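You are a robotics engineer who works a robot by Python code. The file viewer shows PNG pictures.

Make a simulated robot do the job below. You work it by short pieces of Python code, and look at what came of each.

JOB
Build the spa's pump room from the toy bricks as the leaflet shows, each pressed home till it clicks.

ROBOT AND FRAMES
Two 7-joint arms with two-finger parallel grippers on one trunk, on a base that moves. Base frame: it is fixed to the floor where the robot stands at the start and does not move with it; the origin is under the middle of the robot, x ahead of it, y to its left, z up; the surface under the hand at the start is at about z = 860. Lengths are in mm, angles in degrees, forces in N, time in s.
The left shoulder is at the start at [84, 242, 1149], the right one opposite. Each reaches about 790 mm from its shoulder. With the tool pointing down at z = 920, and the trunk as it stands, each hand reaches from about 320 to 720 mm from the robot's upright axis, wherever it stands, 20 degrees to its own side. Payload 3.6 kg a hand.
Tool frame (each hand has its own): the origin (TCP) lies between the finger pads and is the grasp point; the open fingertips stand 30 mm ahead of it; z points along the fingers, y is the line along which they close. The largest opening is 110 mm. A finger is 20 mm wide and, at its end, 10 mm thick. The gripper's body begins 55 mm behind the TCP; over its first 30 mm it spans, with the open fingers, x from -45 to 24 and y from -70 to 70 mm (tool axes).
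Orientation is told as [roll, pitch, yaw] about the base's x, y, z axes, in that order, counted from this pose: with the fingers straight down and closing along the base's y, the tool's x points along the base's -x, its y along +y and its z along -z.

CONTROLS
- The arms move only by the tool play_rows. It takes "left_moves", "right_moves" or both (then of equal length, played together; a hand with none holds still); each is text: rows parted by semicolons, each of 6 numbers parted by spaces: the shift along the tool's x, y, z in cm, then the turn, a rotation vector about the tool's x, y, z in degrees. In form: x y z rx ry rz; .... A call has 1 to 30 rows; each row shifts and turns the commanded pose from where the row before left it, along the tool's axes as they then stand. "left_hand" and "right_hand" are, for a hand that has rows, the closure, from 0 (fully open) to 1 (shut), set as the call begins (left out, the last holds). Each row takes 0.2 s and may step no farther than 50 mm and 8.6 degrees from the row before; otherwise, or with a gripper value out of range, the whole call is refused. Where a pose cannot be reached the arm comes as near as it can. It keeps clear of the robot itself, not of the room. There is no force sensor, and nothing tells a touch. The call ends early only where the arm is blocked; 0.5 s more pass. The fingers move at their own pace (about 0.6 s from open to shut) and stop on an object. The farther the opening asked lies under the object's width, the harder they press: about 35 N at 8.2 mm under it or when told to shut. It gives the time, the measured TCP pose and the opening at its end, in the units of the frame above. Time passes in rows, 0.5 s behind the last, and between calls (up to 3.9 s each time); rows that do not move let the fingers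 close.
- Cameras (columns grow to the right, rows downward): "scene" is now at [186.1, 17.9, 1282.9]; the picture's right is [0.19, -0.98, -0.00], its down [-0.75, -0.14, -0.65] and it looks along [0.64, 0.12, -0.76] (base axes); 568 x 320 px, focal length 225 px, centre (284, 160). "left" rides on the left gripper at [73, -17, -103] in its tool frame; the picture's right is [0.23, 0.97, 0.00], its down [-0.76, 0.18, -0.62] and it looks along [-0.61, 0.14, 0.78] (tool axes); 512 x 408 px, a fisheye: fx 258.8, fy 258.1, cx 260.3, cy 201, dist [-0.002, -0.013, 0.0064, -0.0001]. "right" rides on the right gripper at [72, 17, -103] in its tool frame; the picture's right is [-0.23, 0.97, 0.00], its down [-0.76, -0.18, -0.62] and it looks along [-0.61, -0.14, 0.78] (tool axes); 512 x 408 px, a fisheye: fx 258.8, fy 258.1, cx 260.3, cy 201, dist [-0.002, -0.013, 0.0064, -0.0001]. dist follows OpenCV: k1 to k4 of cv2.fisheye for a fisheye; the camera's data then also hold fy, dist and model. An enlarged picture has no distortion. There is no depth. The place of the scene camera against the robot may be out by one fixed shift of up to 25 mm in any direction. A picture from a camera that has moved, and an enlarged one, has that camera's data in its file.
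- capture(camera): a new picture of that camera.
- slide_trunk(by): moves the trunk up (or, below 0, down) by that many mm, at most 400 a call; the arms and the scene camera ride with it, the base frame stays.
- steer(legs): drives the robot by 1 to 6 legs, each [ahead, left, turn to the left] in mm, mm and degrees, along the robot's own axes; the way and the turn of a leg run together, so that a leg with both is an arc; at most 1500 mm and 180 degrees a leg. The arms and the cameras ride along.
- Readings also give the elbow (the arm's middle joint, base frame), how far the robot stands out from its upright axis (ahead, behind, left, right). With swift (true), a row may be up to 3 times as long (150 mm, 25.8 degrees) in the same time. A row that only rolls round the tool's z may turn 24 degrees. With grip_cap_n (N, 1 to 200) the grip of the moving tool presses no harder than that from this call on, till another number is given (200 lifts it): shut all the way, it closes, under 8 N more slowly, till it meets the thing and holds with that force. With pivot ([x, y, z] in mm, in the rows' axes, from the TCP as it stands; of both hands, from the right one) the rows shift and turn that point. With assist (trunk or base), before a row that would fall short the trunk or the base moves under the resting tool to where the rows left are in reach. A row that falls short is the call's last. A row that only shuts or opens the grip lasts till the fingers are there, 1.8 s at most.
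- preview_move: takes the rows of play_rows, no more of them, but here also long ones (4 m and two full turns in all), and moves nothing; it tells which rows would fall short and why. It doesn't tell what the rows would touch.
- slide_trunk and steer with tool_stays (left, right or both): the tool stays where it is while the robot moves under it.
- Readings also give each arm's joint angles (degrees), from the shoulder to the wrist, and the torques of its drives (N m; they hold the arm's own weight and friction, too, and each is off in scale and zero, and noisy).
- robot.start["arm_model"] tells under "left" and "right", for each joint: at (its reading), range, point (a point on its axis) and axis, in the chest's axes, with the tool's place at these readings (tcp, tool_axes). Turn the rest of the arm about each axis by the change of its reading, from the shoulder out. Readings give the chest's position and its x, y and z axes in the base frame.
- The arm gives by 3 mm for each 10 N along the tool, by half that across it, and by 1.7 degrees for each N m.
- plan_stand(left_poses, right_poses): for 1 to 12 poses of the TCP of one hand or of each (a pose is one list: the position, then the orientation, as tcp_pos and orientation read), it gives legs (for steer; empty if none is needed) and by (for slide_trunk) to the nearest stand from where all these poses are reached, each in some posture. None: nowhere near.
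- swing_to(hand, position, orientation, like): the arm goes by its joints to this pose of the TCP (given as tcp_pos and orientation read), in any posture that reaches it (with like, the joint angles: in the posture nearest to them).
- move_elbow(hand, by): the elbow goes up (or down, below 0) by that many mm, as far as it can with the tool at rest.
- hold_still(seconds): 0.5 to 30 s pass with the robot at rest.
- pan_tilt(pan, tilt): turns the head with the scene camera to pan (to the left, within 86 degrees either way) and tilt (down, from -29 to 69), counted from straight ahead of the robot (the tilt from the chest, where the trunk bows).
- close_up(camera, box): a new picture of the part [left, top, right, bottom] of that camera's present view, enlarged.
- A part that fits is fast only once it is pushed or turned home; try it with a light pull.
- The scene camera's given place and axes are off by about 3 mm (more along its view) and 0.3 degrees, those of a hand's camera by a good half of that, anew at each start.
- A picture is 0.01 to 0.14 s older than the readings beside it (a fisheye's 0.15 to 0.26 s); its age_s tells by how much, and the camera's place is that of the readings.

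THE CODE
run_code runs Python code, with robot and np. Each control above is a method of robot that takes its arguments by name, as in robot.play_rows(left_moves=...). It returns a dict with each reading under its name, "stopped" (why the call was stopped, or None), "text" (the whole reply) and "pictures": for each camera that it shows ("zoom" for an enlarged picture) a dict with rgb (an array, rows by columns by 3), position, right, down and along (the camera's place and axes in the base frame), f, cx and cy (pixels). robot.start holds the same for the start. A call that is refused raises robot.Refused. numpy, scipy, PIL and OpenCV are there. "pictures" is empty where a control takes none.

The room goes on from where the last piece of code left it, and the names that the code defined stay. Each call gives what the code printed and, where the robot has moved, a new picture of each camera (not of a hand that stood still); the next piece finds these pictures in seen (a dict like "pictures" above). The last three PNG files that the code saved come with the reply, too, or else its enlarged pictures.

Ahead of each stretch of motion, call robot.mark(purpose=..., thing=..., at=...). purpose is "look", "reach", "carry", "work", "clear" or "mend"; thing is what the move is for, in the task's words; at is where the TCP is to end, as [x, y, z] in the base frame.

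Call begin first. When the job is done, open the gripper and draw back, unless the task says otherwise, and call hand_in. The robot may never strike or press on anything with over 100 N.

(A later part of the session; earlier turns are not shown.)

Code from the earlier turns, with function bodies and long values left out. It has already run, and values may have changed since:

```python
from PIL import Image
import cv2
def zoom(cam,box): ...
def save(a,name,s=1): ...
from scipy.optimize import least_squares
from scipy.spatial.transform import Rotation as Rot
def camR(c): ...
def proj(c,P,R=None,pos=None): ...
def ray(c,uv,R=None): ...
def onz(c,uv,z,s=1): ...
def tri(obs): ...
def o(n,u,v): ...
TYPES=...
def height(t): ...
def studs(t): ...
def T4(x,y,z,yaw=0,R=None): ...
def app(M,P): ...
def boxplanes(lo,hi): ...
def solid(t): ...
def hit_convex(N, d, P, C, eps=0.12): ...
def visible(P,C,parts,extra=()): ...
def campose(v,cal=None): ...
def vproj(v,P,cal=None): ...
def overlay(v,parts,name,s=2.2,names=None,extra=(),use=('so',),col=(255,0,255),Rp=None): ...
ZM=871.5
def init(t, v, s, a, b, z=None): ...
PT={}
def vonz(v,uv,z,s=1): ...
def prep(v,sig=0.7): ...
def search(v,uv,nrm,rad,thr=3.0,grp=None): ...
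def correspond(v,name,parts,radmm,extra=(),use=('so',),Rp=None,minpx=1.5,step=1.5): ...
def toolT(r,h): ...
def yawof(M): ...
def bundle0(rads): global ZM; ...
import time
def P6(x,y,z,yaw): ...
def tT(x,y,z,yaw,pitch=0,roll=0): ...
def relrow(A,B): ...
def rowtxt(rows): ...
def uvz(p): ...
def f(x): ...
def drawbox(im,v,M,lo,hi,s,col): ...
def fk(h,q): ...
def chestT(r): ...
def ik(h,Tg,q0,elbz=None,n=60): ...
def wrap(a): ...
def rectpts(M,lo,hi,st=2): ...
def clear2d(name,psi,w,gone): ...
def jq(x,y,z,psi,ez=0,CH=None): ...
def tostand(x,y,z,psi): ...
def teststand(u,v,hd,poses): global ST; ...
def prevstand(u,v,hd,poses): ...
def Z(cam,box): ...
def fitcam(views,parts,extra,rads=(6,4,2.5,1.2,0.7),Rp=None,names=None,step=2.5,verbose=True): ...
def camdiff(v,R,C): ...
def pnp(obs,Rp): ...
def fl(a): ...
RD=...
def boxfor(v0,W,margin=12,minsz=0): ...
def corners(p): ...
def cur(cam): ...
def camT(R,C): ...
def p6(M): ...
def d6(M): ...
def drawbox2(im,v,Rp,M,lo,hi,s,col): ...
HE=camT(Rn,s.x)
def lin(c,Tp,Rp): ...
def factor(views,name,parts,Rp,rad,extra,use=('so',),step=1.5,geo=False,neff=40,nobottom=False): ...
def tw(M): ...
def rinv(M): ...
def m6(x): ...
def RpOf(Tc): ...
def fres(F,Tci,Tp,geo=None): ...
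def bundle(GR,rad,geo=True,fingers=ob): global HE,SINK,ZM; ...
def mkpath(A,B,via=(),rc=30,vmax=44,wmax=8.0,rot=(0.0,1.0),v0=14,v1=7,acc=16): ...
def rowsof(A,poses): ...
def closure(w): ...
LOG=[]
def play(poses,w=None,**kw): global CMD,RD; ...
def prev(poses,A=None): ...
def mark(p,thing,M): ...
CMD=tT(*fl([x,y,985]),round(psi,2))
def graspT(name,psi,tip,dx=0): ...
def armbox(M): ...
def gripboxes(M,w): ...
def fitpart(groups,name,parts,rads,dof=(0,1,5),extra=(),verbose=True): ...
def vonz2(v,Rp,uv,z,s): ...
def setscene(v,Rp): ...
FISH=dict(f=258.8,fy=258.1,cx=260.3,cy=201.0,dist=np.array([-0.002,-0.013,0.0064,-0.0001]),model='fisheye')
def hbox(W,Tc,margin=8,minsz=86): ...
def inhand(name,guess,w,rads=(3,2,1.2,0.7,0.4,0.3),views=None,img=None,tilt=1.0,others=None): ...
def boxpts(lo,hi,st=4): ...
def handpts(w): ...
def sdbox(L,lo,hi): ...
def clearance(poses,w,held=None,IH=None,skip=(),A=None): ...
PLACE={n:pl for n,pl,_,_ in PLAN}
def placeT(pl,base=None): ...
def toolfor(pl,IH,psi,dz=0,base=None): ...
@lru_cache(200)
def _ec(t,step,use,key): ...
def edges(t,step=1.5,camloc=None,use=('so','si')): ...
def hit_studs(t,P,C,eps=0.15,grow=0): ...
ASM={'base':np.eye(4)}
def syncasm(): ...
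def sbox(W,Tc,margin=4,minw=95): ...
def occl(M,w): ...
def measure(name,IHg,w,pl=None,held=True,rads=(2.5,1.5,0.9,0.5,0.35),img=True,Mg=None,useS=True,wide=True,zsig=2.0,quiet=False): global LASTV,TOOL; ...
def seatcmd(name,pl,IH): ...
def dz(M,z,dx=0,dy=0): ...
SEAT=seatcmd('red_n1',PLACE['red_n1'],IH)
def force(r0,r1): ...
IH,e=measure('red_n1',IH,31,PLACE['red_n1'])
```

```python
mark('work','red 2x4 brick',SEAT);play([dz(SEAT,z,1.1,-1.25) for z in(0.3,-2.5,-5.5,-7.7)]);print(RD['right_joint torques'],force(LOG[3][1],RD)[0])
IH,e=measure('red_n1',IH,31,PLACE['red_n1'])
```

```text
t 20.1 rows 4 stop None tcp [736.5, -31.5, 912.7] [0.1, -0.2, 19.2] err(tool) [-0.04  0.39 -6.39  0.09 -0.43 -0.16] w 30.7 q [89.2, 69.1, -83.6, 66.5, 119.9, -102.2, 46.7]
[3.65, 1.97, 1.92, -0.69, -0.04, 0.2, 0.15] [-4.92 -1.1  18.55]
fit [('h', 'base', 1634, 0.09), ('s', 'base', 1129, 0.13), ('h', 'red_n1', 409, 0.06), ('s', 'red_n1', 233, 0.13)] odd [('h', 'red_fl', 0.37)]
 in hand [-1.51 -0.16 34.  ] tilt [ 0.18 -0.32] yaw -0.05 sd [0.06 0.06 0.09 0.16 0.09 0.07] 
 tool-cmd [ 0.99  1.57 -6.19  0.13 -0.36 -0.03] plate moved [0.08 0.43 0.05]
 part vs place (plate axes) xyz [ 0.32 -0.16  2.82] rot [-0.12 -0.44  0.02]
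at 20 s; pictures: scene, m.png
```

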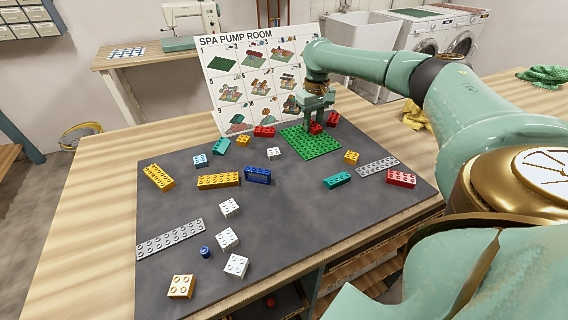

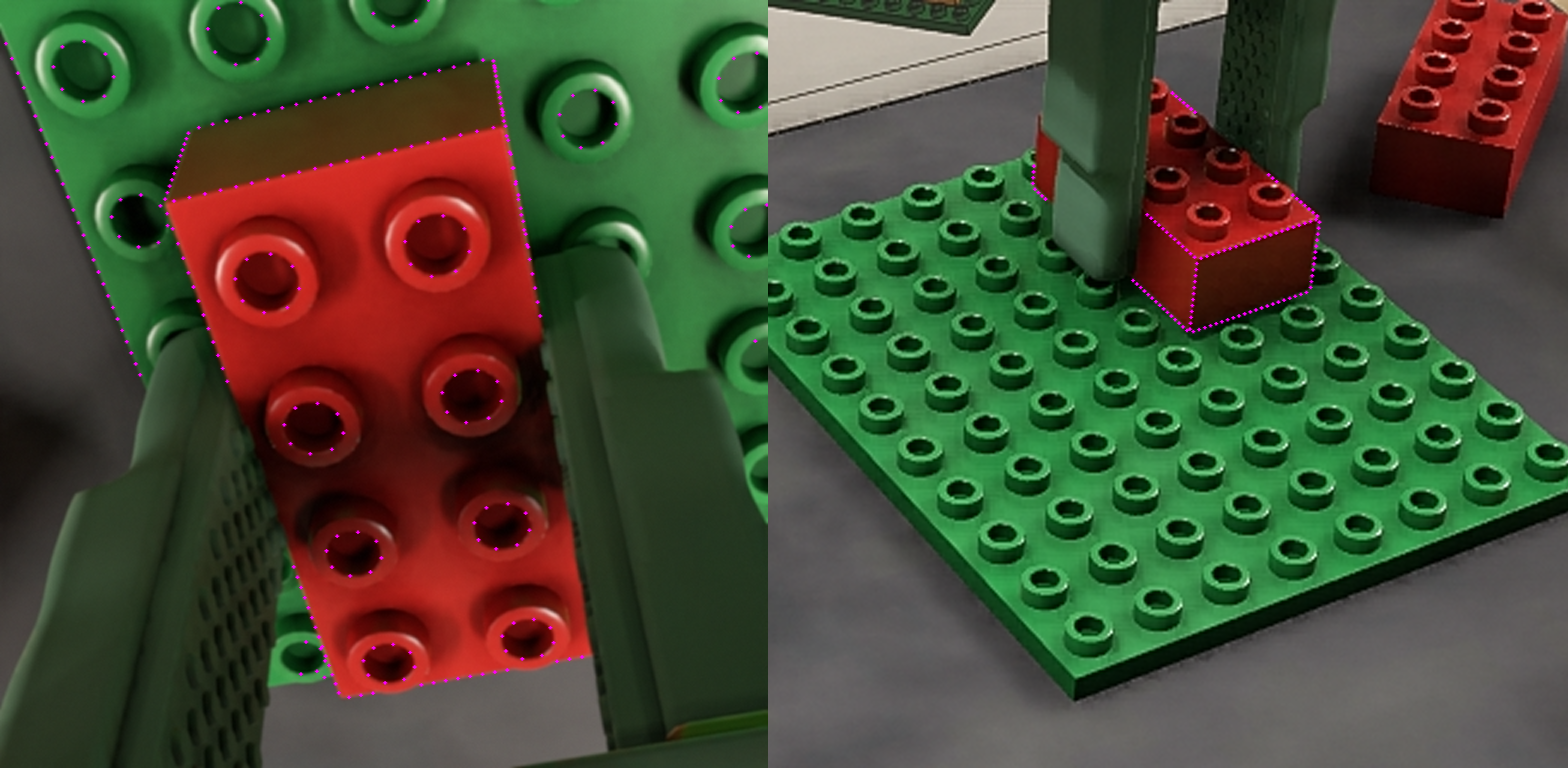

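```python
mark('work','red 2x4 brick',SEAT);play([dz(SEAT,z,1.1,-1.25) for z in(-10.5,-13.5)]);print(RD['right_joint torques'],force(LOG[3][1],RD)[0])
IH,e=measure('red_n1',IH,31,PLACE['red_n1'])
```

```text
t 20.8 rows 2 stop None tcp [736.9, -29.4, 912.2] [0.0, -0.4, 19.1] err(tool) [ -1.08   2.26 -11.68   0.19  -0.63  -0.06] w 30.7 q [89.0, 69.2, -83.5, 66.7, 119.5, -101.7, 46.6]
[2.29, 1.52, 0.38, 0.45, 0.7, 0.16, 0.26] [ 0.09 -3.42 19.8 ]
fit [('h', 'base', 1144, 0.21), ('s', 'base', 1117, 0.15), ('h', 'red_n1', 409, 0.05), ('s', 'red_n1', 228, 0.31)] odd [('h', 'red_fl', 0.41)]
 in hand [-1.73 -0.27 34.22] tilt [ 0.44 -0.58] yaw -0.09 sd [0.06 0.06 0.09 0.16 0.09 0.07] 
 tool-cmd [  0.14   0.78 -10.84  -0.39  -0.64   0.2 ] plate moved [-0.35 -0.08 -0.16]
 part vs place (plate axes) xyz [ 2.01 -0.6   1.44] rot [ 0.14 -0.99 -0.02]
at 21 s; pictures: scene, m.png
```

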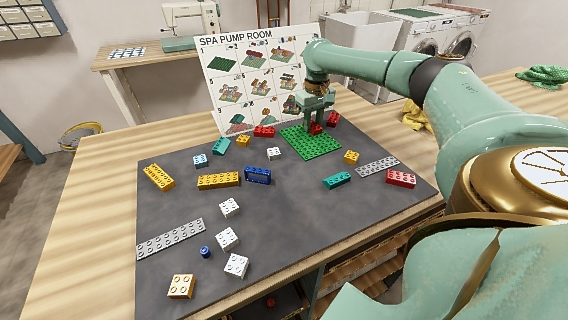

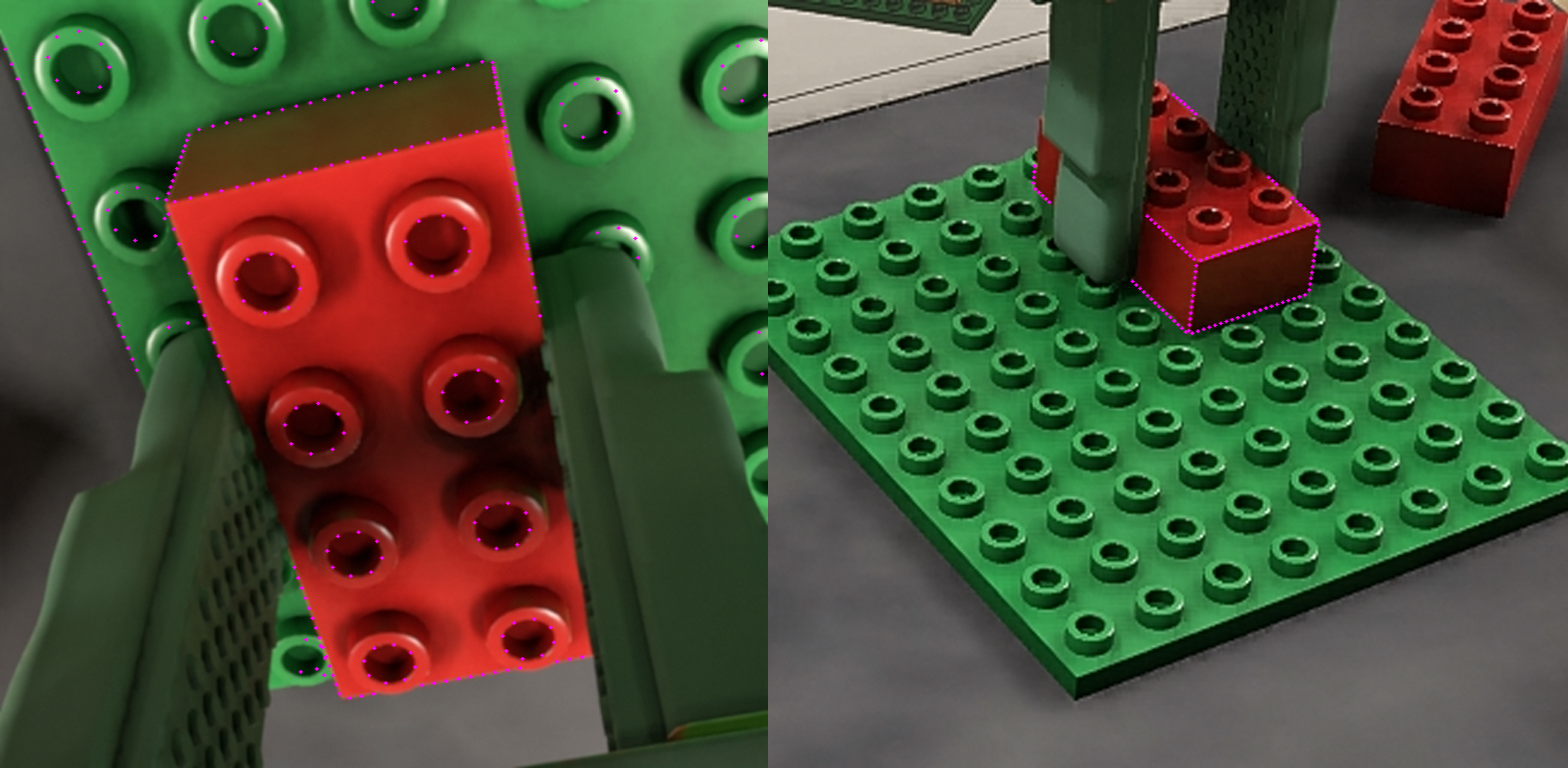

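```python
def tensor(v,sig):
    key='_S%.1f'%sig
    if key not in v:
        a=np.sqrt(np.asarray(v['rgb'],np.float32)+8)*16;a=cv2.GaussianBlur(a,(0,0),0.9)
        gx=cv2.Sobel(a,cv2.CV_32F,1,0,ksize=3)/8;gy=cv2.Sobel(a,cv2.CV_32F,0,1,ksize=3)/8
        S=np.stack([(gx*gx).sum(2),(gx*gy).sum(2),(gy*gy).sum(2)],-1);m=np.sqrt(S[...,0]+S[...,2]);S=S/(m[...,None]**2+36)
        v[key]=cv2.GaussianBlur(S,(0,0),sig)
    return v[key]
def edgeset(views,names,Tc,ex,nmax=700,use=('so','si')):
    R,C=RpOf(Tc);out=[]
    for v in views:
        WW=[];TT=[]
        for n in names:
            p=PT[n];P,Tn,K=edges(p['t'],1.5,app(rinv(p['T']),C)[0],use);W=app(p['T'],P);ok=(W-C)@R[2]>30
            uv=proj(v,W,R,C);h,w=v['rgb'].shape[:2];ok&=(uv>12).all(1)&(uv[:,0]<w-12)&(uv[:,1]<h-12)
            WW.append(W[ok]);TT.append(Tn[ok]@p['T'][:3,:3].T)
        W=np.concatenate(WW);Tn=np.concatenate(TT)
        if len(W)<10: continue
        i=np.random.RandomState(0).permutation(len(W))[:nmax*2];W,Tn=W[i],Tn[i];ok=visible(W,C,PT,ex);W,Tn=W[ok][:nmax],Tn[ok][:nmax]
        if len(W)<10: continue
        uv=proj(v,W,R,C);t=proj(v,W+0.1*Tn,R,C)-uv;t/=np.linalg.norm(t,axis=1)[:,None]+1e-9
        J=np.stack([proj(v,W+e_,R,C)-uv for e_ in np.eye(3)],2)
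        out.append((v,uv,np.c_[t[:,1]**2,-2*t[:,0]*t[:,1],t[:,0]**2].astype(np.float32),J))
    return out
def coarse(E,offs,stepmm):
    sc=np.zeros(len(offs));N=0
    for v,uv,nn,J in E:
        px=np.median(np.linalg.norm(J,axis=(1,2)))/1.4;S=tensor(v,round(max(0.7,0.45*stepmm*px)*2)/2);h,w=S.shape[:2];Sf=S.reshape(-1,3)
        U=uv[None]+np.einsum('nij,oj->oni',J,offs);idx=np.clip(U[...,1],0,h-1).astype(int)*w+np.clip(U[...,0],0,w-1).astype(int)
        sc+=(Sf[idx]*nn[None]).sum((1,2));N+=len(uv)
    k=sc.argmax();return offs[k],sc[k]/max(N,1)
def grid(ax,rs,st):
    g=np.stack(np.meshgrid(*[np.arange(-r,r+1e-6,s) for r,s in zip(rs,st)]),-1).reshape(-1,3);return g@np.array(ax)
def coarsecam(views,names,Tc,ex,rs,st):
    E=edgeset(views,names,Tc,ex,500)
    if not E: return Tc
    o_,sc=coarse(E,grid(Tc[:3,:3].T,rs,st),st[0]);return T4(*(-o_))@Tc
def measure(name,IHg,w,pl=None,held=True,rads=(0.9,0.6,0.4,0.3),img=True,Mg=None,zsig=2.0,quiet=False,xr=3):
    global TOOL,LASTV
    M0=toolT(RD,'right') if Mg is None else Mg;Th=M0@HE;t=PT[name]['t']
    PT[name]['T']=M0@IHg
    Wb=corners(PT[name]);Wa=np.concatenate([corners(PT[n]) for n in ASM])
    Vh=[Z('right',hbox(Wb,Th))]
    uv=proj(FISH,Wa,*RpOf(Th));lo=np.maximum(uv.min(0)-8,[110,0]);hi=np.minimum(uv.max(0)+8,[430,245])
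    if hi[0]-lo[0]>200: Vh+=[Z('right',fl([lo[0],lo[1],(lo[0]+hi[0])/2+15,hi[1]])),Z('right',fl([(lo[0]+hi[0])/2-15,lo[1],hi[0],hi[1]]))]
    else: Vh+=[Z('right',fl([*lo,*hi]))]
    s0=cur('scene');Ts=camT(*campose(s0));Ts0=Ts.copy()
    Vs=[Z('scene',sbox(np.r_[Wb,Wa],Ts)),Z('scene',[150,125,300,210])]
    B0=PT['base']['T'].copy();IH=IHg.copy();ex=occl(M0,w);loose=[n for n in PT if n!=name and n not in ASM];asm=[n for n in ASM if n!=name]
    # coarse: scene camera on everything, then the assembly's own shift, the hand camera on the assembly, the part in the hand
    Ts=coarsecam(Vs,loose+asm,Ts,ex,(6,6,4),(0.75,0.75,2))
    Th=coarsecam(Vh[1:],asm,Th,ex,(4,4,4),(0.5,0.5,1.0));PT[name]['T']=Th@rinv(HE)@IH;ex=occl(Th@rinv(HE),w)
    E=edgeset(Vh[:1],[name],Th,ex,400)+edgeset(Vs[:1],[name],Ts,ex,200,use=('so',))
    o_,sc=coarse(E,grid(M0[:3,:3].T,(xr,0.6 if held else 3,3),(0.3,0.3 if held else 0.5,0.5)),0.35);IH=T4(*(M0[:3,:3].T@o_))@IH;PT[name]['T']=Th@rinv(HE)@IH
    def step(rad):
        nonlocal Th,Ts,IH
        Mt=Th@rinv(HE);ex=occl(Mt,w);exs=ex+[(Mt,[50,-15,-140],[110,50,-80])];Fs=[]
        for n in PT:
            d=np.linalg.norm(PT[n]['T'][:2,3]-Mt[:2,3]);nb=n not in ASM and n!=name or n=='base'
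            if d<170:
                F=factor(Vh[:1] if n==name else Vh[1:],n,PT,RpOf(Th),rad,ex,use=('so','si'),step=0.8 if n==name else 1.5,neff=80 if n==name else 40,nobottom=nb)
                if F and F['n']>12: Fs.append(('h',F))
            F=factor(Vs[:1] if (n==name or n in ASM) else Vs,n,PT,RpOf(Ts),rad*1.5,exs,use=('so',),step=1 if n==name else 2,neff=60 if n==name else 30,nobottom=nb)
            if F and F['n']>12: Fs.append(('s',F))
        Bc=PT['base']['T'].copy()
        def un(x): return Th@m6(x[:6]),Ts@m6(x[6:12]),Bc@m6([x[12],x[13],0,0,0,x[14]]),IH@m6(x[15:21])
        def f(x):
            th,ts,B,ih=un(x);hi_,si_=rinv(th),rinv(ts);mt=th@rinv(HE);res=[]
            for c,F in Fs:
                n=F['name'];T=mt@ih if n==name else (B@ASM[n] if n in ASM else PT[n]['T'])
                r=fres(F,hi_ if c=='h' else si_,T)
                if n!=name and n not in ASM: r=r*0.5/np.sqrt(1+r@r/100)
                res.append(r)
            res.append(tw(rinv(M0)@mt)/[1.5,1.5,1.5,.3,.3,.3]);res.append(tw(rinv(Ts0)@ts)/[2,2,2,.1,.1,.1]);res.append(tw(rinv(B0)@B)[[0,1,5]]/[1,1,.5])
            d=tw(ih@rinv(IHg));d[:3]=ih[:3,3]-IHg[:3,3]
            res.append(d/([2,.5,zsig,.7,1.5,.5] if held else [3,3,3,2,2,2]))
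            if t=='rnd': res.append([d[5]/0.01])
            return np.concatenate(res)
        s=least_squares(f,np.zeros(21),max_nfev=3);Th,Ts,B,IH=un(s.x);PT['base']['T']=B;syncasm();PT[name]['T']=Th@rinv(HE)@IH
        return Fs,s
    for rad in rads: Fs,s=step(rad)
    TOOL=Th@rinv(HE)
    if not quiet:
        print(' fit',[(c,F['name'],F['n'],round(float(F['med']),2)) for c,F in Fs if F['name']==name or F['name']=='base' or (F['med']>0.25 and F['name'] in ASM)],'odd',[(c,F['name'],round(float(F['med']),2)) for c,F in Fs if F['med']>0.35 and F['name'] not in ASM])
        R=IH[:3,:3];print(' in hand',IH[:3,3],'tilt',np.degrees([R[1,2],-R[0,2]]),'yaw',round(wrap(yawof(IH)*4)/4,2),'| tool-cmd',tw(rinv(CMD)@TOOL),'plate moved',tw(rinv(B0)@PT['base']['T'])[[0,1,5]])
    e=None
    if pl is not None:
        L=rinv(PT['base']['T'])@PT[name]['T'];k=round(wrap(yawof(L)-pl[3])/90);e=tw(rinv(T4(pl[0],pl[1],6.4+pl[2]))@L@T4(0,0,0,-pl[3]-90*k))
        print(' PART vs place xyz',e[:3],'rot',e[3:])
    if img:
        ex=occl(TOOL,w);a=overlay(Vh[0],PT,None,1.25,Rp=RpOf(Th),extra=ex,use=('si',))
        b=overlay(Vs[0],PT,None,2.0,Rp=RpOf(Ts),extra=ex,use=(),names=[name]);x0=int(np.clip(proj(Vs[0],PT[name]['T'][:3,3],*RpOf(Ts))[0,0]*2-330,0,b.shape[1]-660));a=np.concatenate([a,b[:640,x0:x0+660]],1)
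        Image.fromarray(a).save('m.png')
    LASTV=(Vh,Th,Vs,Ts)
    return IH,e
PT['base']['T']=PT['base']['T']@m6([0.35,0.08,0,0,0,0.16])
t=time.time();IH,e=measure('red_n1',IH,31,PLACE['red_n1']);print(time.time()-t)
```

```text
fit [('h', 'base', 1610, 0.09), ('s', 'base', 1123, 0.12), ('h', 'red_n1', 405, 0.05), ('s', 'red_n1', 233, 0.13)] odd []
 in hand [-1.65 -0.18 34.13] tilt [ 0.16 -0.46] yaw -0.11 | tool-cmd [  1.24   1.69 -11.28   0.16  -0.57  -0.05] plate moved [-0.1   0.07  0.02]
 PART vs place xyz [ 0.44 -0.16  1.99] rot [-0.13 -0.8   0.09]
6.338555812835693
at 21 s; pictures: m.png
```

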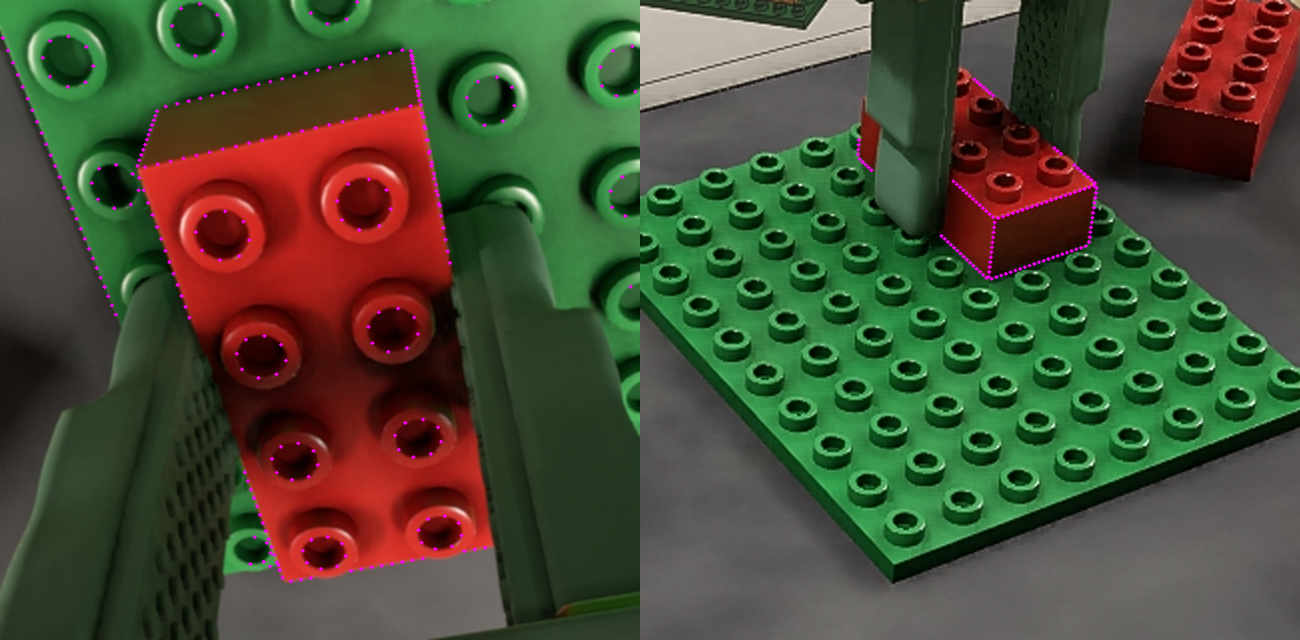

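```python
mark('work','red 2x4 brick',SEAT);play([dz(SEAT,z,0.8,-1.25) for z in(-16,-18)]);print(RD['right_joint torques'],force(LOG[3][1],RD)[0])
IH,e=measure('red_n1',IH,31,PLACE['red_n1'])
```

```text
t 21.4 rows 2 stop None tcp [736.9, -29.3, 912.2] [0.0, -0.4, 19.1] err(tool) [ -1.4    2.37 -16.18   0.19  -0.63  -0.06] w 30.7 q [88.8, 69.0, -83.4, 66.4, 119.5, -101.6, 46.3]
[-2.8, 0.15, -1.68, 0.24, 0.72, 0.06, 0.12] [-1.52 -3.89 31.57]
 fit [('h', 'base', 1603, 0.09), ('s', 'base', 1121, 0.14), ('h', 'red_n1', 408, 0.07), ('s', 'red_n1', 233, 0.14)] odd []
 in hand [-1.53 -0.13 34.01] tilt [ 0.08 -0.34] yaw -0.1 | tool-cmd [  0.98   1.81 -15.57   0.27  -0.64  -0.07] plate moved [-0.01  0.03  0.01]
 PART vs place xyz [ 0.35 -0.1   1.9 ] rot [-0.15 -0.75  0.08]
at 21 s; pictures: scene, m.png
```

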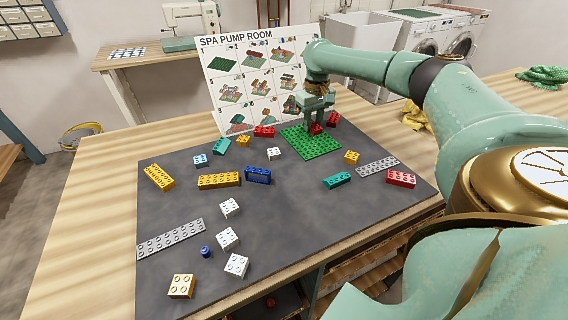

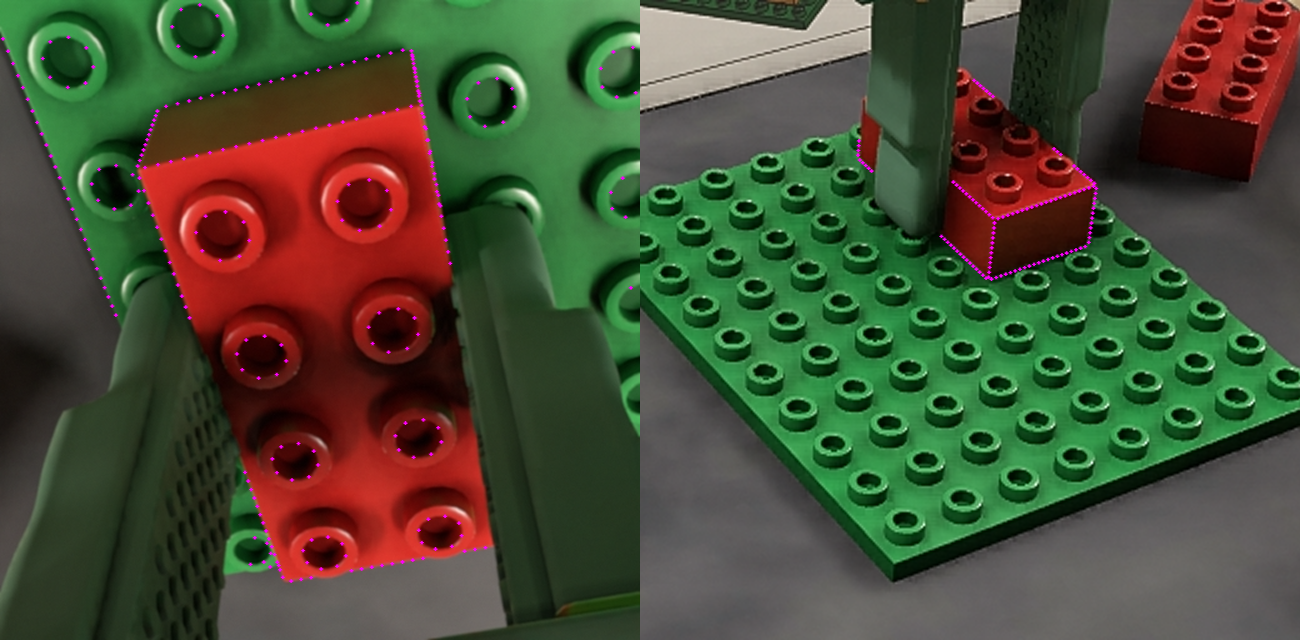

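```python
TIP=31.6
mark('mend','red 2x4 brick',dz(SEAT,5,0.8,-1.25))
play([dz(SEAT,z,0.8,-1.25) for z in(-8,-0.5)])
play([dz(SEAT,z,0.8,-1.25) for z in(-0.5,2,4.8)],w=39)
IH2,e=measure('red_n1',T4(0,0,5.3)@IH,39,PLACE['red_n1'],held=False)
```

```text
t 22.3 rows 2 stop None tcp [736.3, -32.0, 913.2] [0.0, 0.0, 19.1] err(tool) [-0.01 -0.04  0.31  0.2  -0.23 -0.05] w 30.7 q [89.2, 69.4, -83.3, 67.3, 120.0, -102.9, 47.4]
t 23.8 rows 3 stop None tcp [735.3, -31.5, 919.9] [0.0, 0.0, 19.1] err(tool) [ 0.77  0.76 -1.08  0.2  -0.23 -0.05] w 38.8 q [89.8, 69.5, -83.1, 67.3, 120.4, -103.9, 47.9]
 fit [('h', 'base', 1668, 0.09), ('s', 'base', 1118, 0.14), ('h', 'red_n1', 576, 0.08), ('s', 'red_n1', 263, 0.15)] odd []
 in hand [-1.74  0.39 38.29] tilt [ 0.12 -0.71] yaw 0.01 | tool-cmd [ 1.58  0.92  2.79  0.26 -0.18 -0.04] plate moved [-0.67 -0.27 -0.02]
 PART vs place xyz [ 0.3  -0.13  2.03] rot [-0.18 -0.66 -0.03]
at 24 s; pictures: scene, right, left, m.png
```

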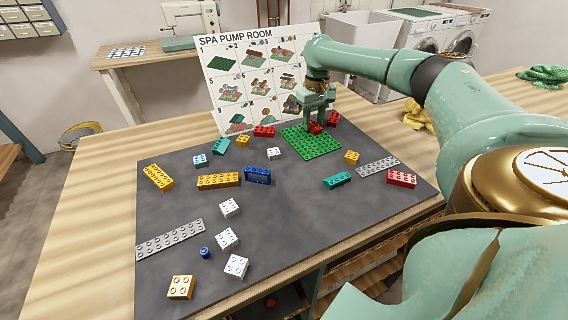

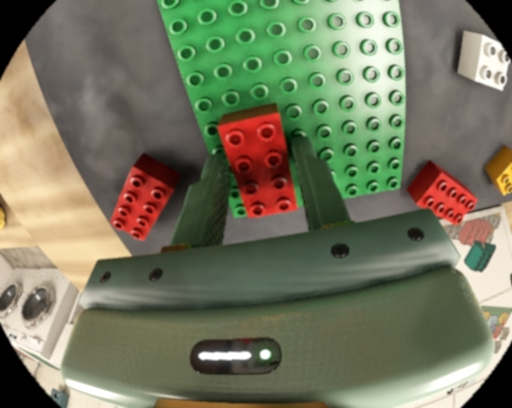

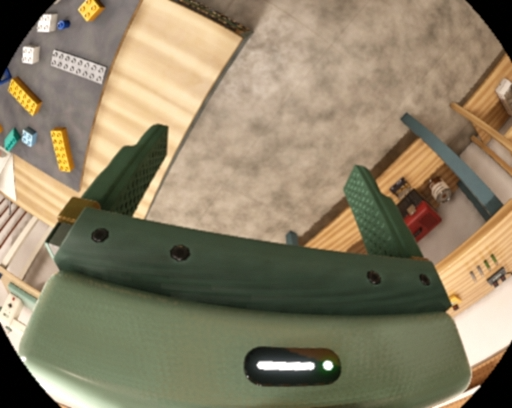

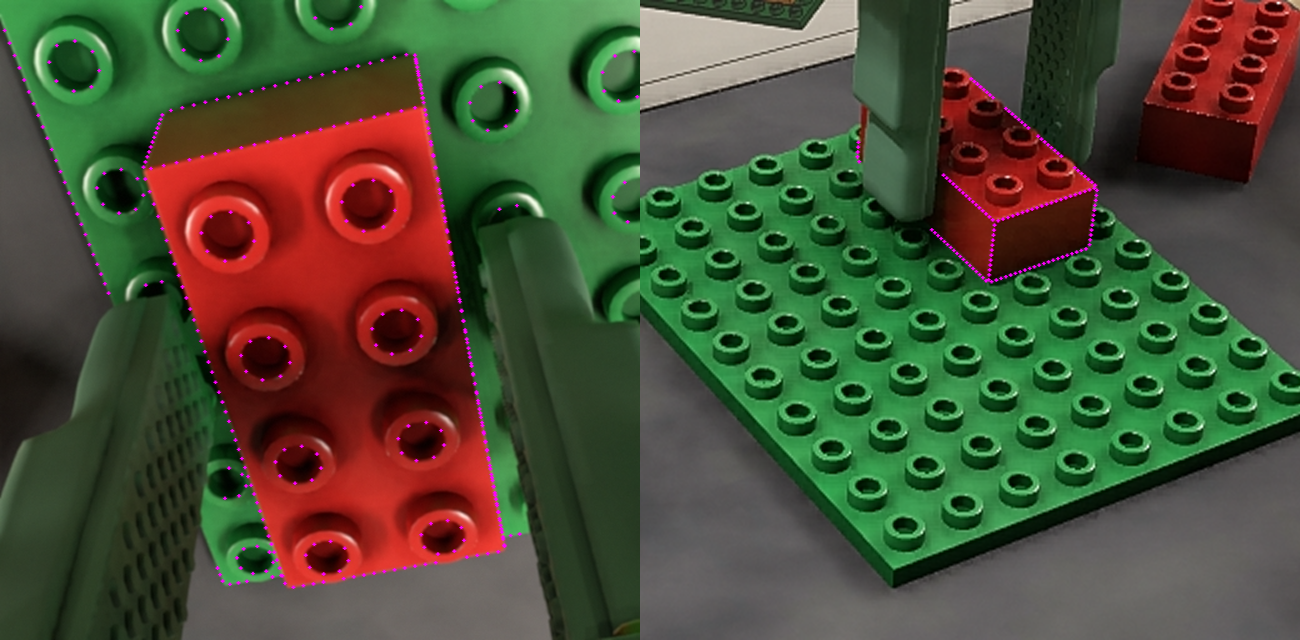

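```python
R0=RD;C0=CMD.copy()
play([CMD],w=20)
mark('work','red 2x4 brick',dz(C0,-2))
play([dz(C0,z) for z in(-4,-9,-13,-15)]);print(RD['right_joint torques'],force(R0,RD)[0])
IH[2,3]=38.3;IH,e=measure('red_n1',IH,31,PLACE['red_n1'])
```

```text
t 24.4 rows 1 stop None tcp [735.6, -31.2, 919.9] [0.1, 0.3, 19.2] err(tool) [ 0.39  0.95 -1.08  0.1   0.07 -0.15] w 30.1 q [89.9, 69.3, -83.1, 66.9, 120.6, -104.2, 47.9]
t 25.5 rows 4 stop None tcp [735.3, -30.7, 918.1] [0.2, 0.0, 19.0] err(tool) [  0.57   1.57 -14.28  -0.01  -0.23   0.04] w 30.1 q [89.1, 68.9, -82.7, 65.9, 120.2, -103.2, 46.8]
[-0.02, -0.08, -0.54, -0.38, 0.48, 0.03, 0.24] [-5.17 -3.03 26.79]
 fit [('h', 'base', 1665, 0.09), ('s', 'base', 1133, 0.12), ('h', 'red_n1', 369, 0.07), ('s', 'red_n1', 211, 0.11)] odd []
 in hand [-1.46 -0.07 40.52] tilt [ 0.14 -0.59] yaw 0.05 | tool-cmd [  1.08   1.37 -12.73   0.04  -0.37   0.01] plate moved [ 0.62  0.01 -0.08]
 PART vs place xyz [ 0.13 -0.01  0.32] rot [ 0.01 -0.72 -0.04]
at 25 s; pictures: scene, right, left, m.png
```

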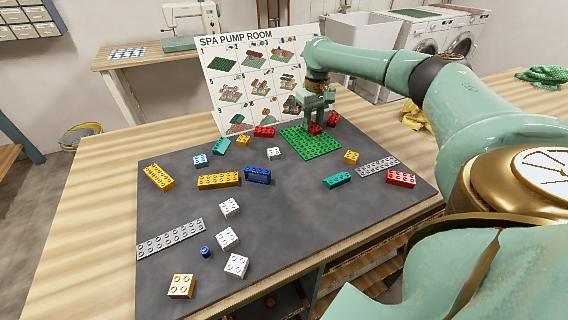

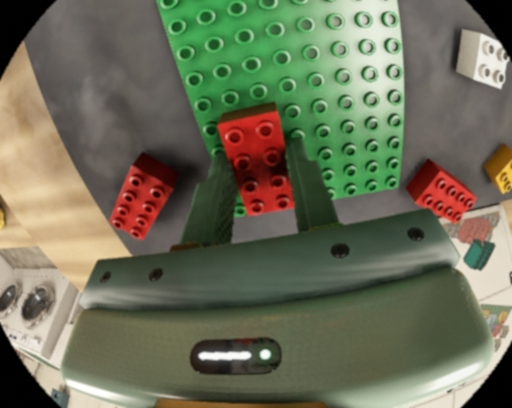

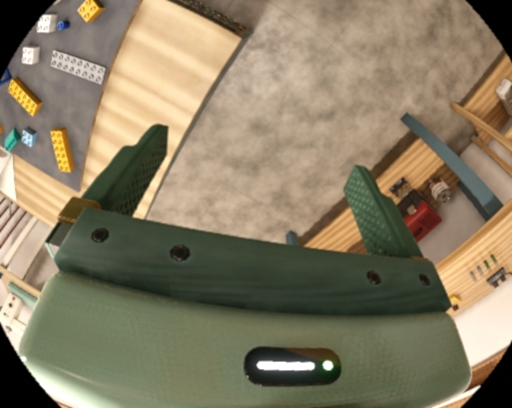

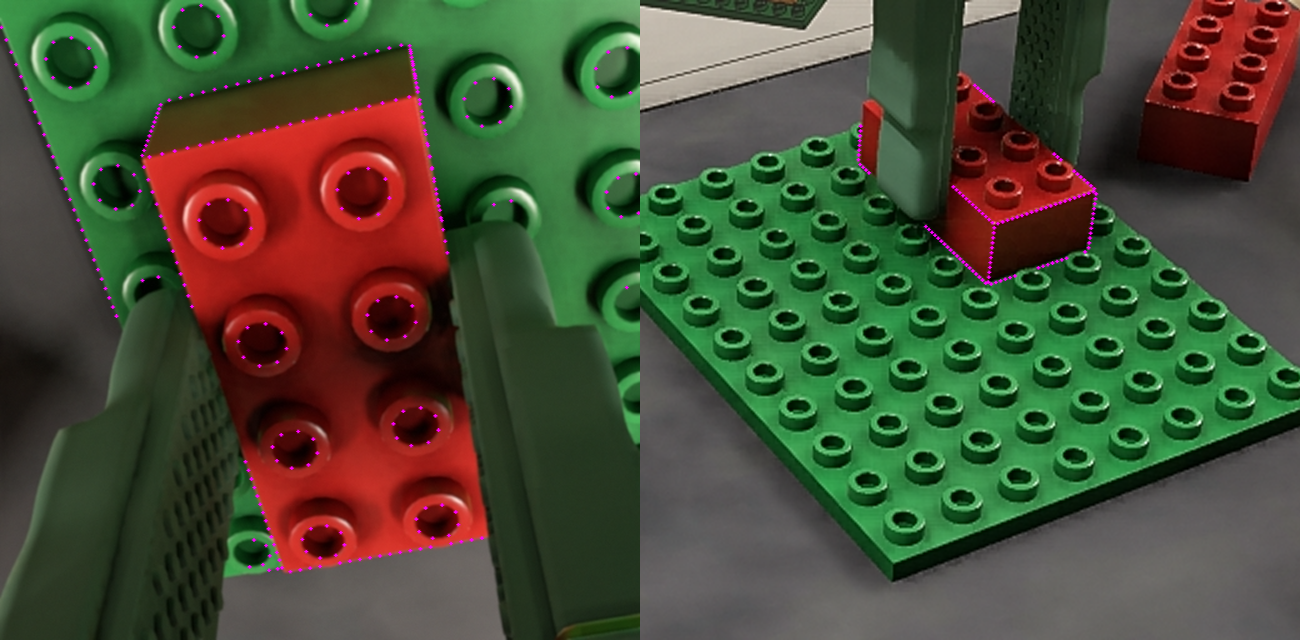

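```python
def rock(M,ry,rx=0,piv=None):
    Bm=PT['base']['T'].copy();Bm[:3,3]=piv
    return Bm@m6([0,0,0,rx,ry,0])@rinv(Bm)@M
pv=placeT(PLACE['red_n1'])[:3,3]
play([dz(rock(C0,a,piv=pv),z) for a,z in((0.6,-16.5),(1.0,-17.5))]);print(RD['right_joint torques'],force(R0,RD)[0])
IH,e=measure('red_n1',IH,31,PLACE['red_n1'])
```

```text
t 26.0 rows 2 stop None tcp [735.8, -31.4, 917.5] [0.3, 0.2, 19.0] err(tool) [  1.36   0.75 -16.16  -0.11  -1.03   0.04] w 30.1 q [89.0, 68.5, -82.8, 65.2, 120.4, -103.6, 46.7]
[-0.29, 0.15, -0.75, -0.89, 0.19, 0.17, 0.27] [-7.04 -1.81 28.48]
 fit [('h', 'base', 1676, 0.09), ('s', 'base', 1136, 0.12), ('h', 'red_n1', 406, 0.06), ('s', 'red_n1', 222, 0.11)] odd []
 in hand [-1.29 -0.06 40.28] tilt [0.16 0.15] yaw 0.04 | tool-cmd [  1.82   1.36 -14.5    0.03  -1.21   0.05] plate moved [0.   0.01 0.02]
 PART vs place xyz [ 0.12 -0.02 -0.12] rot [ 0.    0.17 -0.09]
at 26 s; pictures: scene, m.png
```

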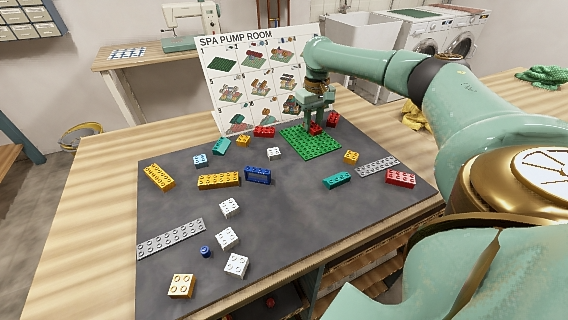

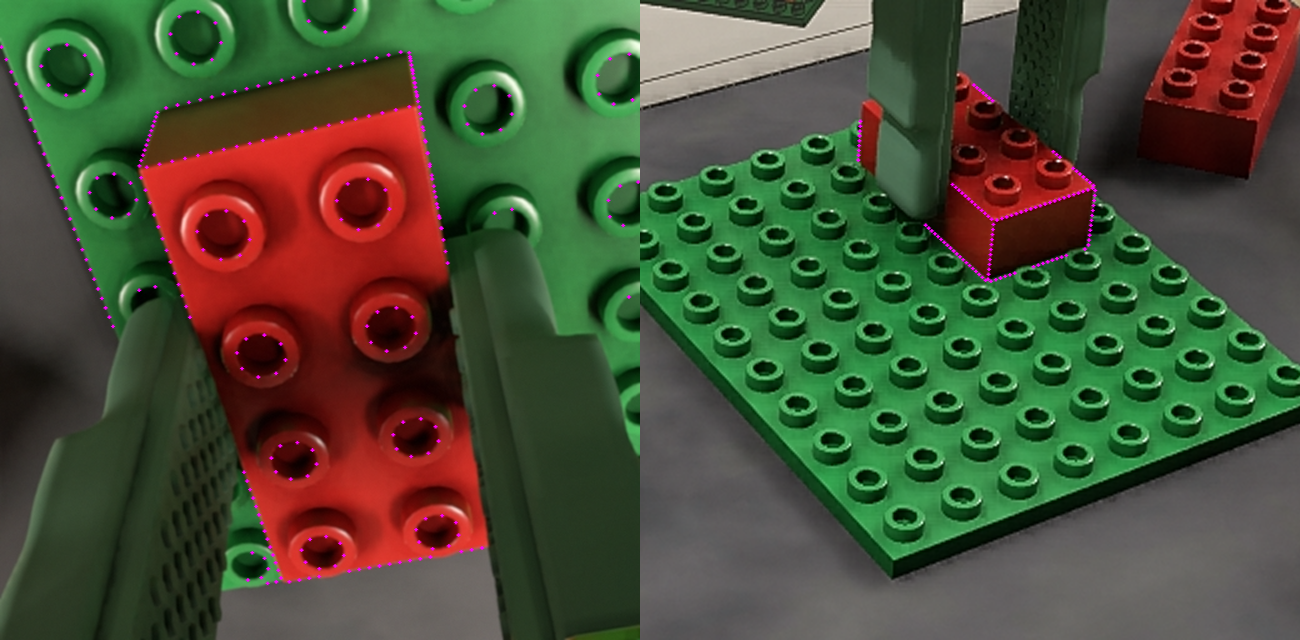

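```python
def fix(name,pl):
    L=rinv(PT['base']['T'])@PT[name]['T'];k=round(wrap(yawof(L)-pl[3])/90)
    ASM[name]=T4(pl[0],pl[1],6.4+pl[2],pl[3]+90*k);syncasm()
OFF=np.array([1.3,1.2,2.0])
def cmdfor(M): return M@T4(*(-OFF))
def pickpose(name,psi,ihz):
    p=PT[name]['T'];return cmdfor(tT(p[0,3],p[1,3],p[2,3]+ihz,psi))
def nearpsi(name,ax,want):
    nx,ny,_=TYPES[PT[name]['t']]
    if PT[name]['t']=='rnd': return want
    b=yawof(PT[name]['T'])+(0 if ax=='y' else 90);per=90 if nx==ny else 180
    return b+per*round((want-b)/per)
def reachpath(Gp,ztravel,rise=22,drop=26,wmax=8.0,**kw):
    a=CMD[:3,3];b=Gp[:3,3];za=max(ztravel,a[2]+rise+12);zb=max(ztravel,b[2]+drop+14)
    return mkpath(CMD,Gp,via=[[a[0],a[1],za],[b[0],b[1],zb]],rc=[(za-a[2]-rise+6,35),(45,zb-b[2]-drop+4)],rot=(rise,-drop),v0=12,v1=2.5,wmax=wmax,**kw)
fix('red_n1',PLACE['red_n1'])
mark('clear','red 2x4 brick',dz(C0,-2.5));play([dz(rock(C0,0.4,piv=pv),-9),dz(C0,-3)])
Gp=pickpose('red_fl',nearpsi('red_fl','y',70),39.3);ps=[CMD]+reachpath(Gp,ZM+TIP+45)
print(prev(ps),len(ps),clearance(ps,46),[p[:3,3].round().tolist() for p in ps])
# is a quicker roll allowed together with a shift?
print(robot.preview_move(right_moves='0 0 -1 0 0 14')['text'])
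```

```text
t 26.7 rows 2 stop None tcp [736.0, -31.3, 917.6] [0.3, 0.3, 19.0] err(tool) [ 0.05  0.73 -1.78 -0.11  0.07  0.05] w 30.1 q [89.3, 69.1, -82.7, 66.5, 120.5, -103.9, 47.6]
every row is in reach 12 ['6 base', '6 red_n1', '11 red_n1', '20 red_n1', '21 red_n1', '25 red_n1', '29 red_fl', '28 red_fl', '26 red_fl', '15 red_fl', '6 red_fl', '6 red_fl'] [[736.0, -32.0, 916.0], [736.0, -32.0, 933.0], [738.0, -11.0, 949.0], [740.0, 10.0, 950.0], [741.0, 29.0, 950.0], [743.0, 47.0, 950.0], [744.0, 64.0, 950.0], [746.0, 83.0, 950.0], [748.0, 105.0, 948.0], [750.0, 123.0, 934.0], [750.0, 123.0, 918.0], [750.0, 123.0, 911.0]]
every row is in reach
at 27 s; pictures: scene
```

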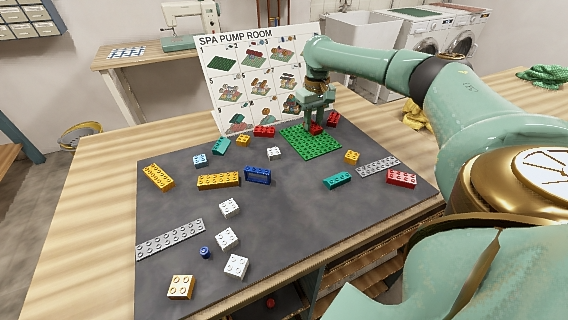

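```python
def soft(ps):
    A,B=ps[-2],ps[-1];return ps[:-1]+[A@m6(d6(rinv(A)@B)*0.8),B]
def look_pick(name,w):
    """pose of the loose part in the tool frame, from the hand camera (and the mat's plane)"""
    M0=toolT(RD,'right');Th=M0@HE;v=Z('right',hbox(corners(PT[name]),Th,margin=14));ex=occl(M0,w)
    E=edgeset([v],[name],Th,ex,500,use=('si',));o_,sc=coarse(E,grid(M0[:3,:3].T,(5,5,4),(0.5,0.5,1)),0.5)
    g=rinv(M0)@T4(*o_)@PT[name]['T'];g0=rinv(CMD@T4(*OFF))@PT[name]['T']
    T=inhand(name,g,w,rads=(0.9,0.6,0.4,0.3),views=[v],img='p.png',tilt=0.15);print(' score',round(float(sc),3),'expected',g0[:3,3]);return T
def inhand(name,guess,w,rads=(0.9,0.6,0.4,0.3),views=None,img=None,tilt=1.0):
    parts={name:dict(t=PT[name]['t'],T=guess.copy())}
    vs=views or [Z('right',hbox(corners(parts[name]),HE))];ex=occl(np.eye(4),w);Ti=rinv(HE)
    for rad in rads:
        F=factor(vs,name,parts,RpOf(HE),rad,ex,use=('so','si'),step=0.8,neff=80,nobottom=True);T0=parts[name]['T']
        def f(x):
            T=T0@m6(x);d=tw(rinv(guess)@T);return np.r_[fres(F,Ti,T),d/[3,3,3,tilt,tilt,3 if PT[name]['t']!='rnd' else .01]]
        s=least_squares(f,np.zeros(6),max_nfev=6);parts[name]['T']=T0@m6(s.x)
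    T=parts[name]['T'];R=T[:3,:3]
    print(' in tool',name,'pos',T[:3,3],'tilt',np.degrees([R[1,2],-R[0,2]]),'yaw',round(wrap(yawof(T)*4)/4,2),'n',F['n'],F['tot'],'med',round(F['med'],3))
    if img: overlay(vs[0],parts,img,1.3,names=[name],Rp=RpOf(HE),extra=ex,use=('si',))
    return T
ps=[CMD]+soft(reachpath(Gp,ZM+TIP+45,wmax=12))
mark('reach','red 2x4 brick',Gp)
try: play(ps,w=46)
except robot.Refused as ex_:
    print(ex_);ps=[CMD]+soft(reachpath(Gp,ZM+TIP+45));play(ps,w=46)
IH=look_pick('red_fl',46)
```

```text
row 4 steps farther than a row can; nothing moved
t 30.1 rows 13 stop None tcp [749.0, 122.9, 910.3] [0.1, 0.2, 73.7] err(tool) [ 0.43  0.45  0.3  -0.1   0.2  -0.04] w 46.4 q [89.3, 45.7, -77.8, 51.4, 115.8, -107.8, 2.4]
 in tool red_fl pos [ 0.8   0.37 41.01] tilt [ 0.07 -0.31] yaw 0.37 n 573 579 med 0.061
 score 0.747 expected [ 0.   0.  39.3]
at 30 s; pictures: scene, right, p.png
```

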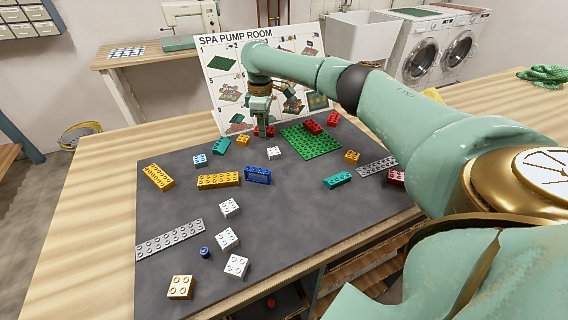

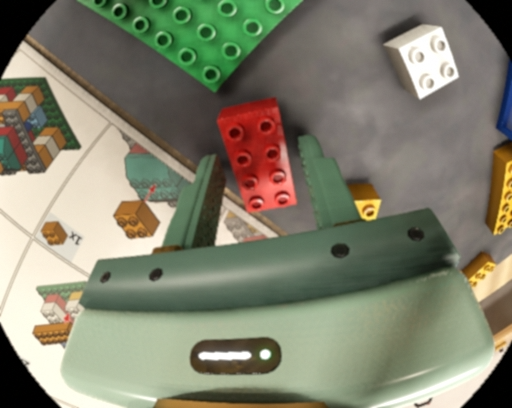

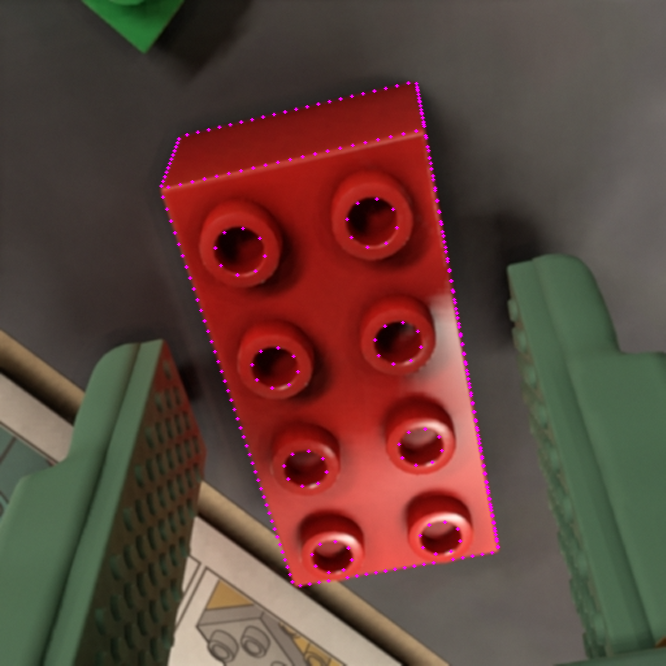

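```python
OFF=np.array([0.9,0.8,1.4])
def square(IH):
    """the part as the closed fingers will hold it: centred and square to the pads"""
    k=round(np.degrees(np.arctan2(IH[1,0],IH[0,0]))/90);Rz=Rot.from_euler('z',90*k,degrees=True).as_matrix()
    return T4(IH[0,3],-0.1,IH[2,3],R=Rz@np.diag([1,-1,-1.]))
def hoverpose(name,pl,IH,psi,h=7.0,off=(0,0)):
    D=placeT(pl);t=PT[name]['t'];nx,ny,_=TYPES[t];ks=[0] if t=='slope' else ([0,1,2,3] if nx==ny else [0,2])
    M=min([D@T4(0,0,0,90*k)@rinv(IH) for k in ks],key=lambda M:abs(wrap(p6(M)[5]-psi)))
    return cmdfor(dz(M,h,*off))
def carrypath(Hv,ztravel,rise=20,drop=22,side=(0,0),mid=None,lead=35):
    a=CMD[:3,3];b=dz(Hv,0,*side)[:3,3];za=max(ztravel,a[2]+rise+12);zb=max(ztravel,b[2]+drop+12)
    via=[[a[0],a[1],za]]+([list(mid)] if mid is not None else [])+[[b[0],b[1],zb]]
    rc=[(za-a[2]-rise+6,lead)]+([80] if mid is not None else [])+[(45,zb-b[2]-drop+4)]
    return [CMD]+soft(mkpath(CMD,Hv,via=via,rc=rc,rot=(rise,-drop-8),v0=12,v1=2.0))+[Hv]
def zclear(obst,IH,m=14): return ZM+obst+IH[2,3]+m     # TCP height at which the held part clears something obst high
name='red_fl';PLACE[name]=(-32,-32,0,0);IH=square(IH)
Hv=hoverpose(name,PLACE[name],IH,19,off=(-1.8,0));ps=carrypath(Hv,zclear(6.4+23.7,IH),side=(-4,0))
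print(prev(ps),len(ps),clearance(ps,31,name,IH))
```

```text
every row is in reach 14 ['12 base', '12 base', '19 base', '33 base', '35 base', '35 base', '28 red_n1', '21 red_n1', '18 red_n1', '10 red_n1', '2 red_n1', '1 red_n1', '1 red_n1', '1 red_n1']
at 30 s; pictures: scene
```

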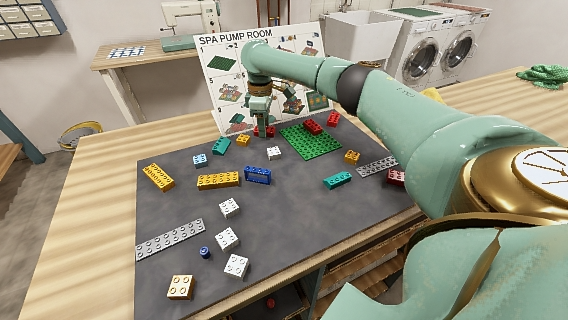

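```python
def clr(ps,w,held=None,IH=None,skip=()): return clearance([p@T4(*OFF) for p in ps],w,held,IH,skip,A=CMD@T4(*OFF))
ps=carrypath(Hv,zclear(6.4+23.7,IH),side=(-11,0));print(clr(ps,31,name,IH))
mark('carry','red 2x4 brick',Hv);play(ps,w=20)
IH,e=measure(name,IH,31,PLACE[name])
```

```text
['12 base', '11 base', '18 base', '31 base', '33 base', '34 base', '28 red_n1', '21 red_n1', '16 red_n1', '12 red_n1', '4 red_n1', '2 red_n1', '2 red_n1', '2 red_n1']
t 33.3 rows 14 stop None tcp [676.9, -52.1, 926.2] [0.0, 0.0, 19.0] err(tool) [-1.   -0.35 -1.08  0.    0.    0.04] w 30.4 q [88.5, 82.1, -82.9, 88.2, 120.7, -103.0, 56.0]
 fit [('h', 'base', 1438, 0.12), ('s', 'base', 975, 0.18), ('h', 'red_fl', 425, 0.06), ('s', 'red_fl', 251, 0.12)] odd []
 in hand [ 0.84 -0.1  40.63] tilt [ 0.06 -0.2 ] yaw 0.21 | tool-cmd [ 1.89  0.73 -0.79  0.28  0.06  0.25] plate moved [ 0.71 -0.08 -0.12]
 PART vs place xyz [-3.52 -0.25  9.58] rot [-0.33 -0.14 -0.34]
at 33 s; pictures: scene, right, m.png
```

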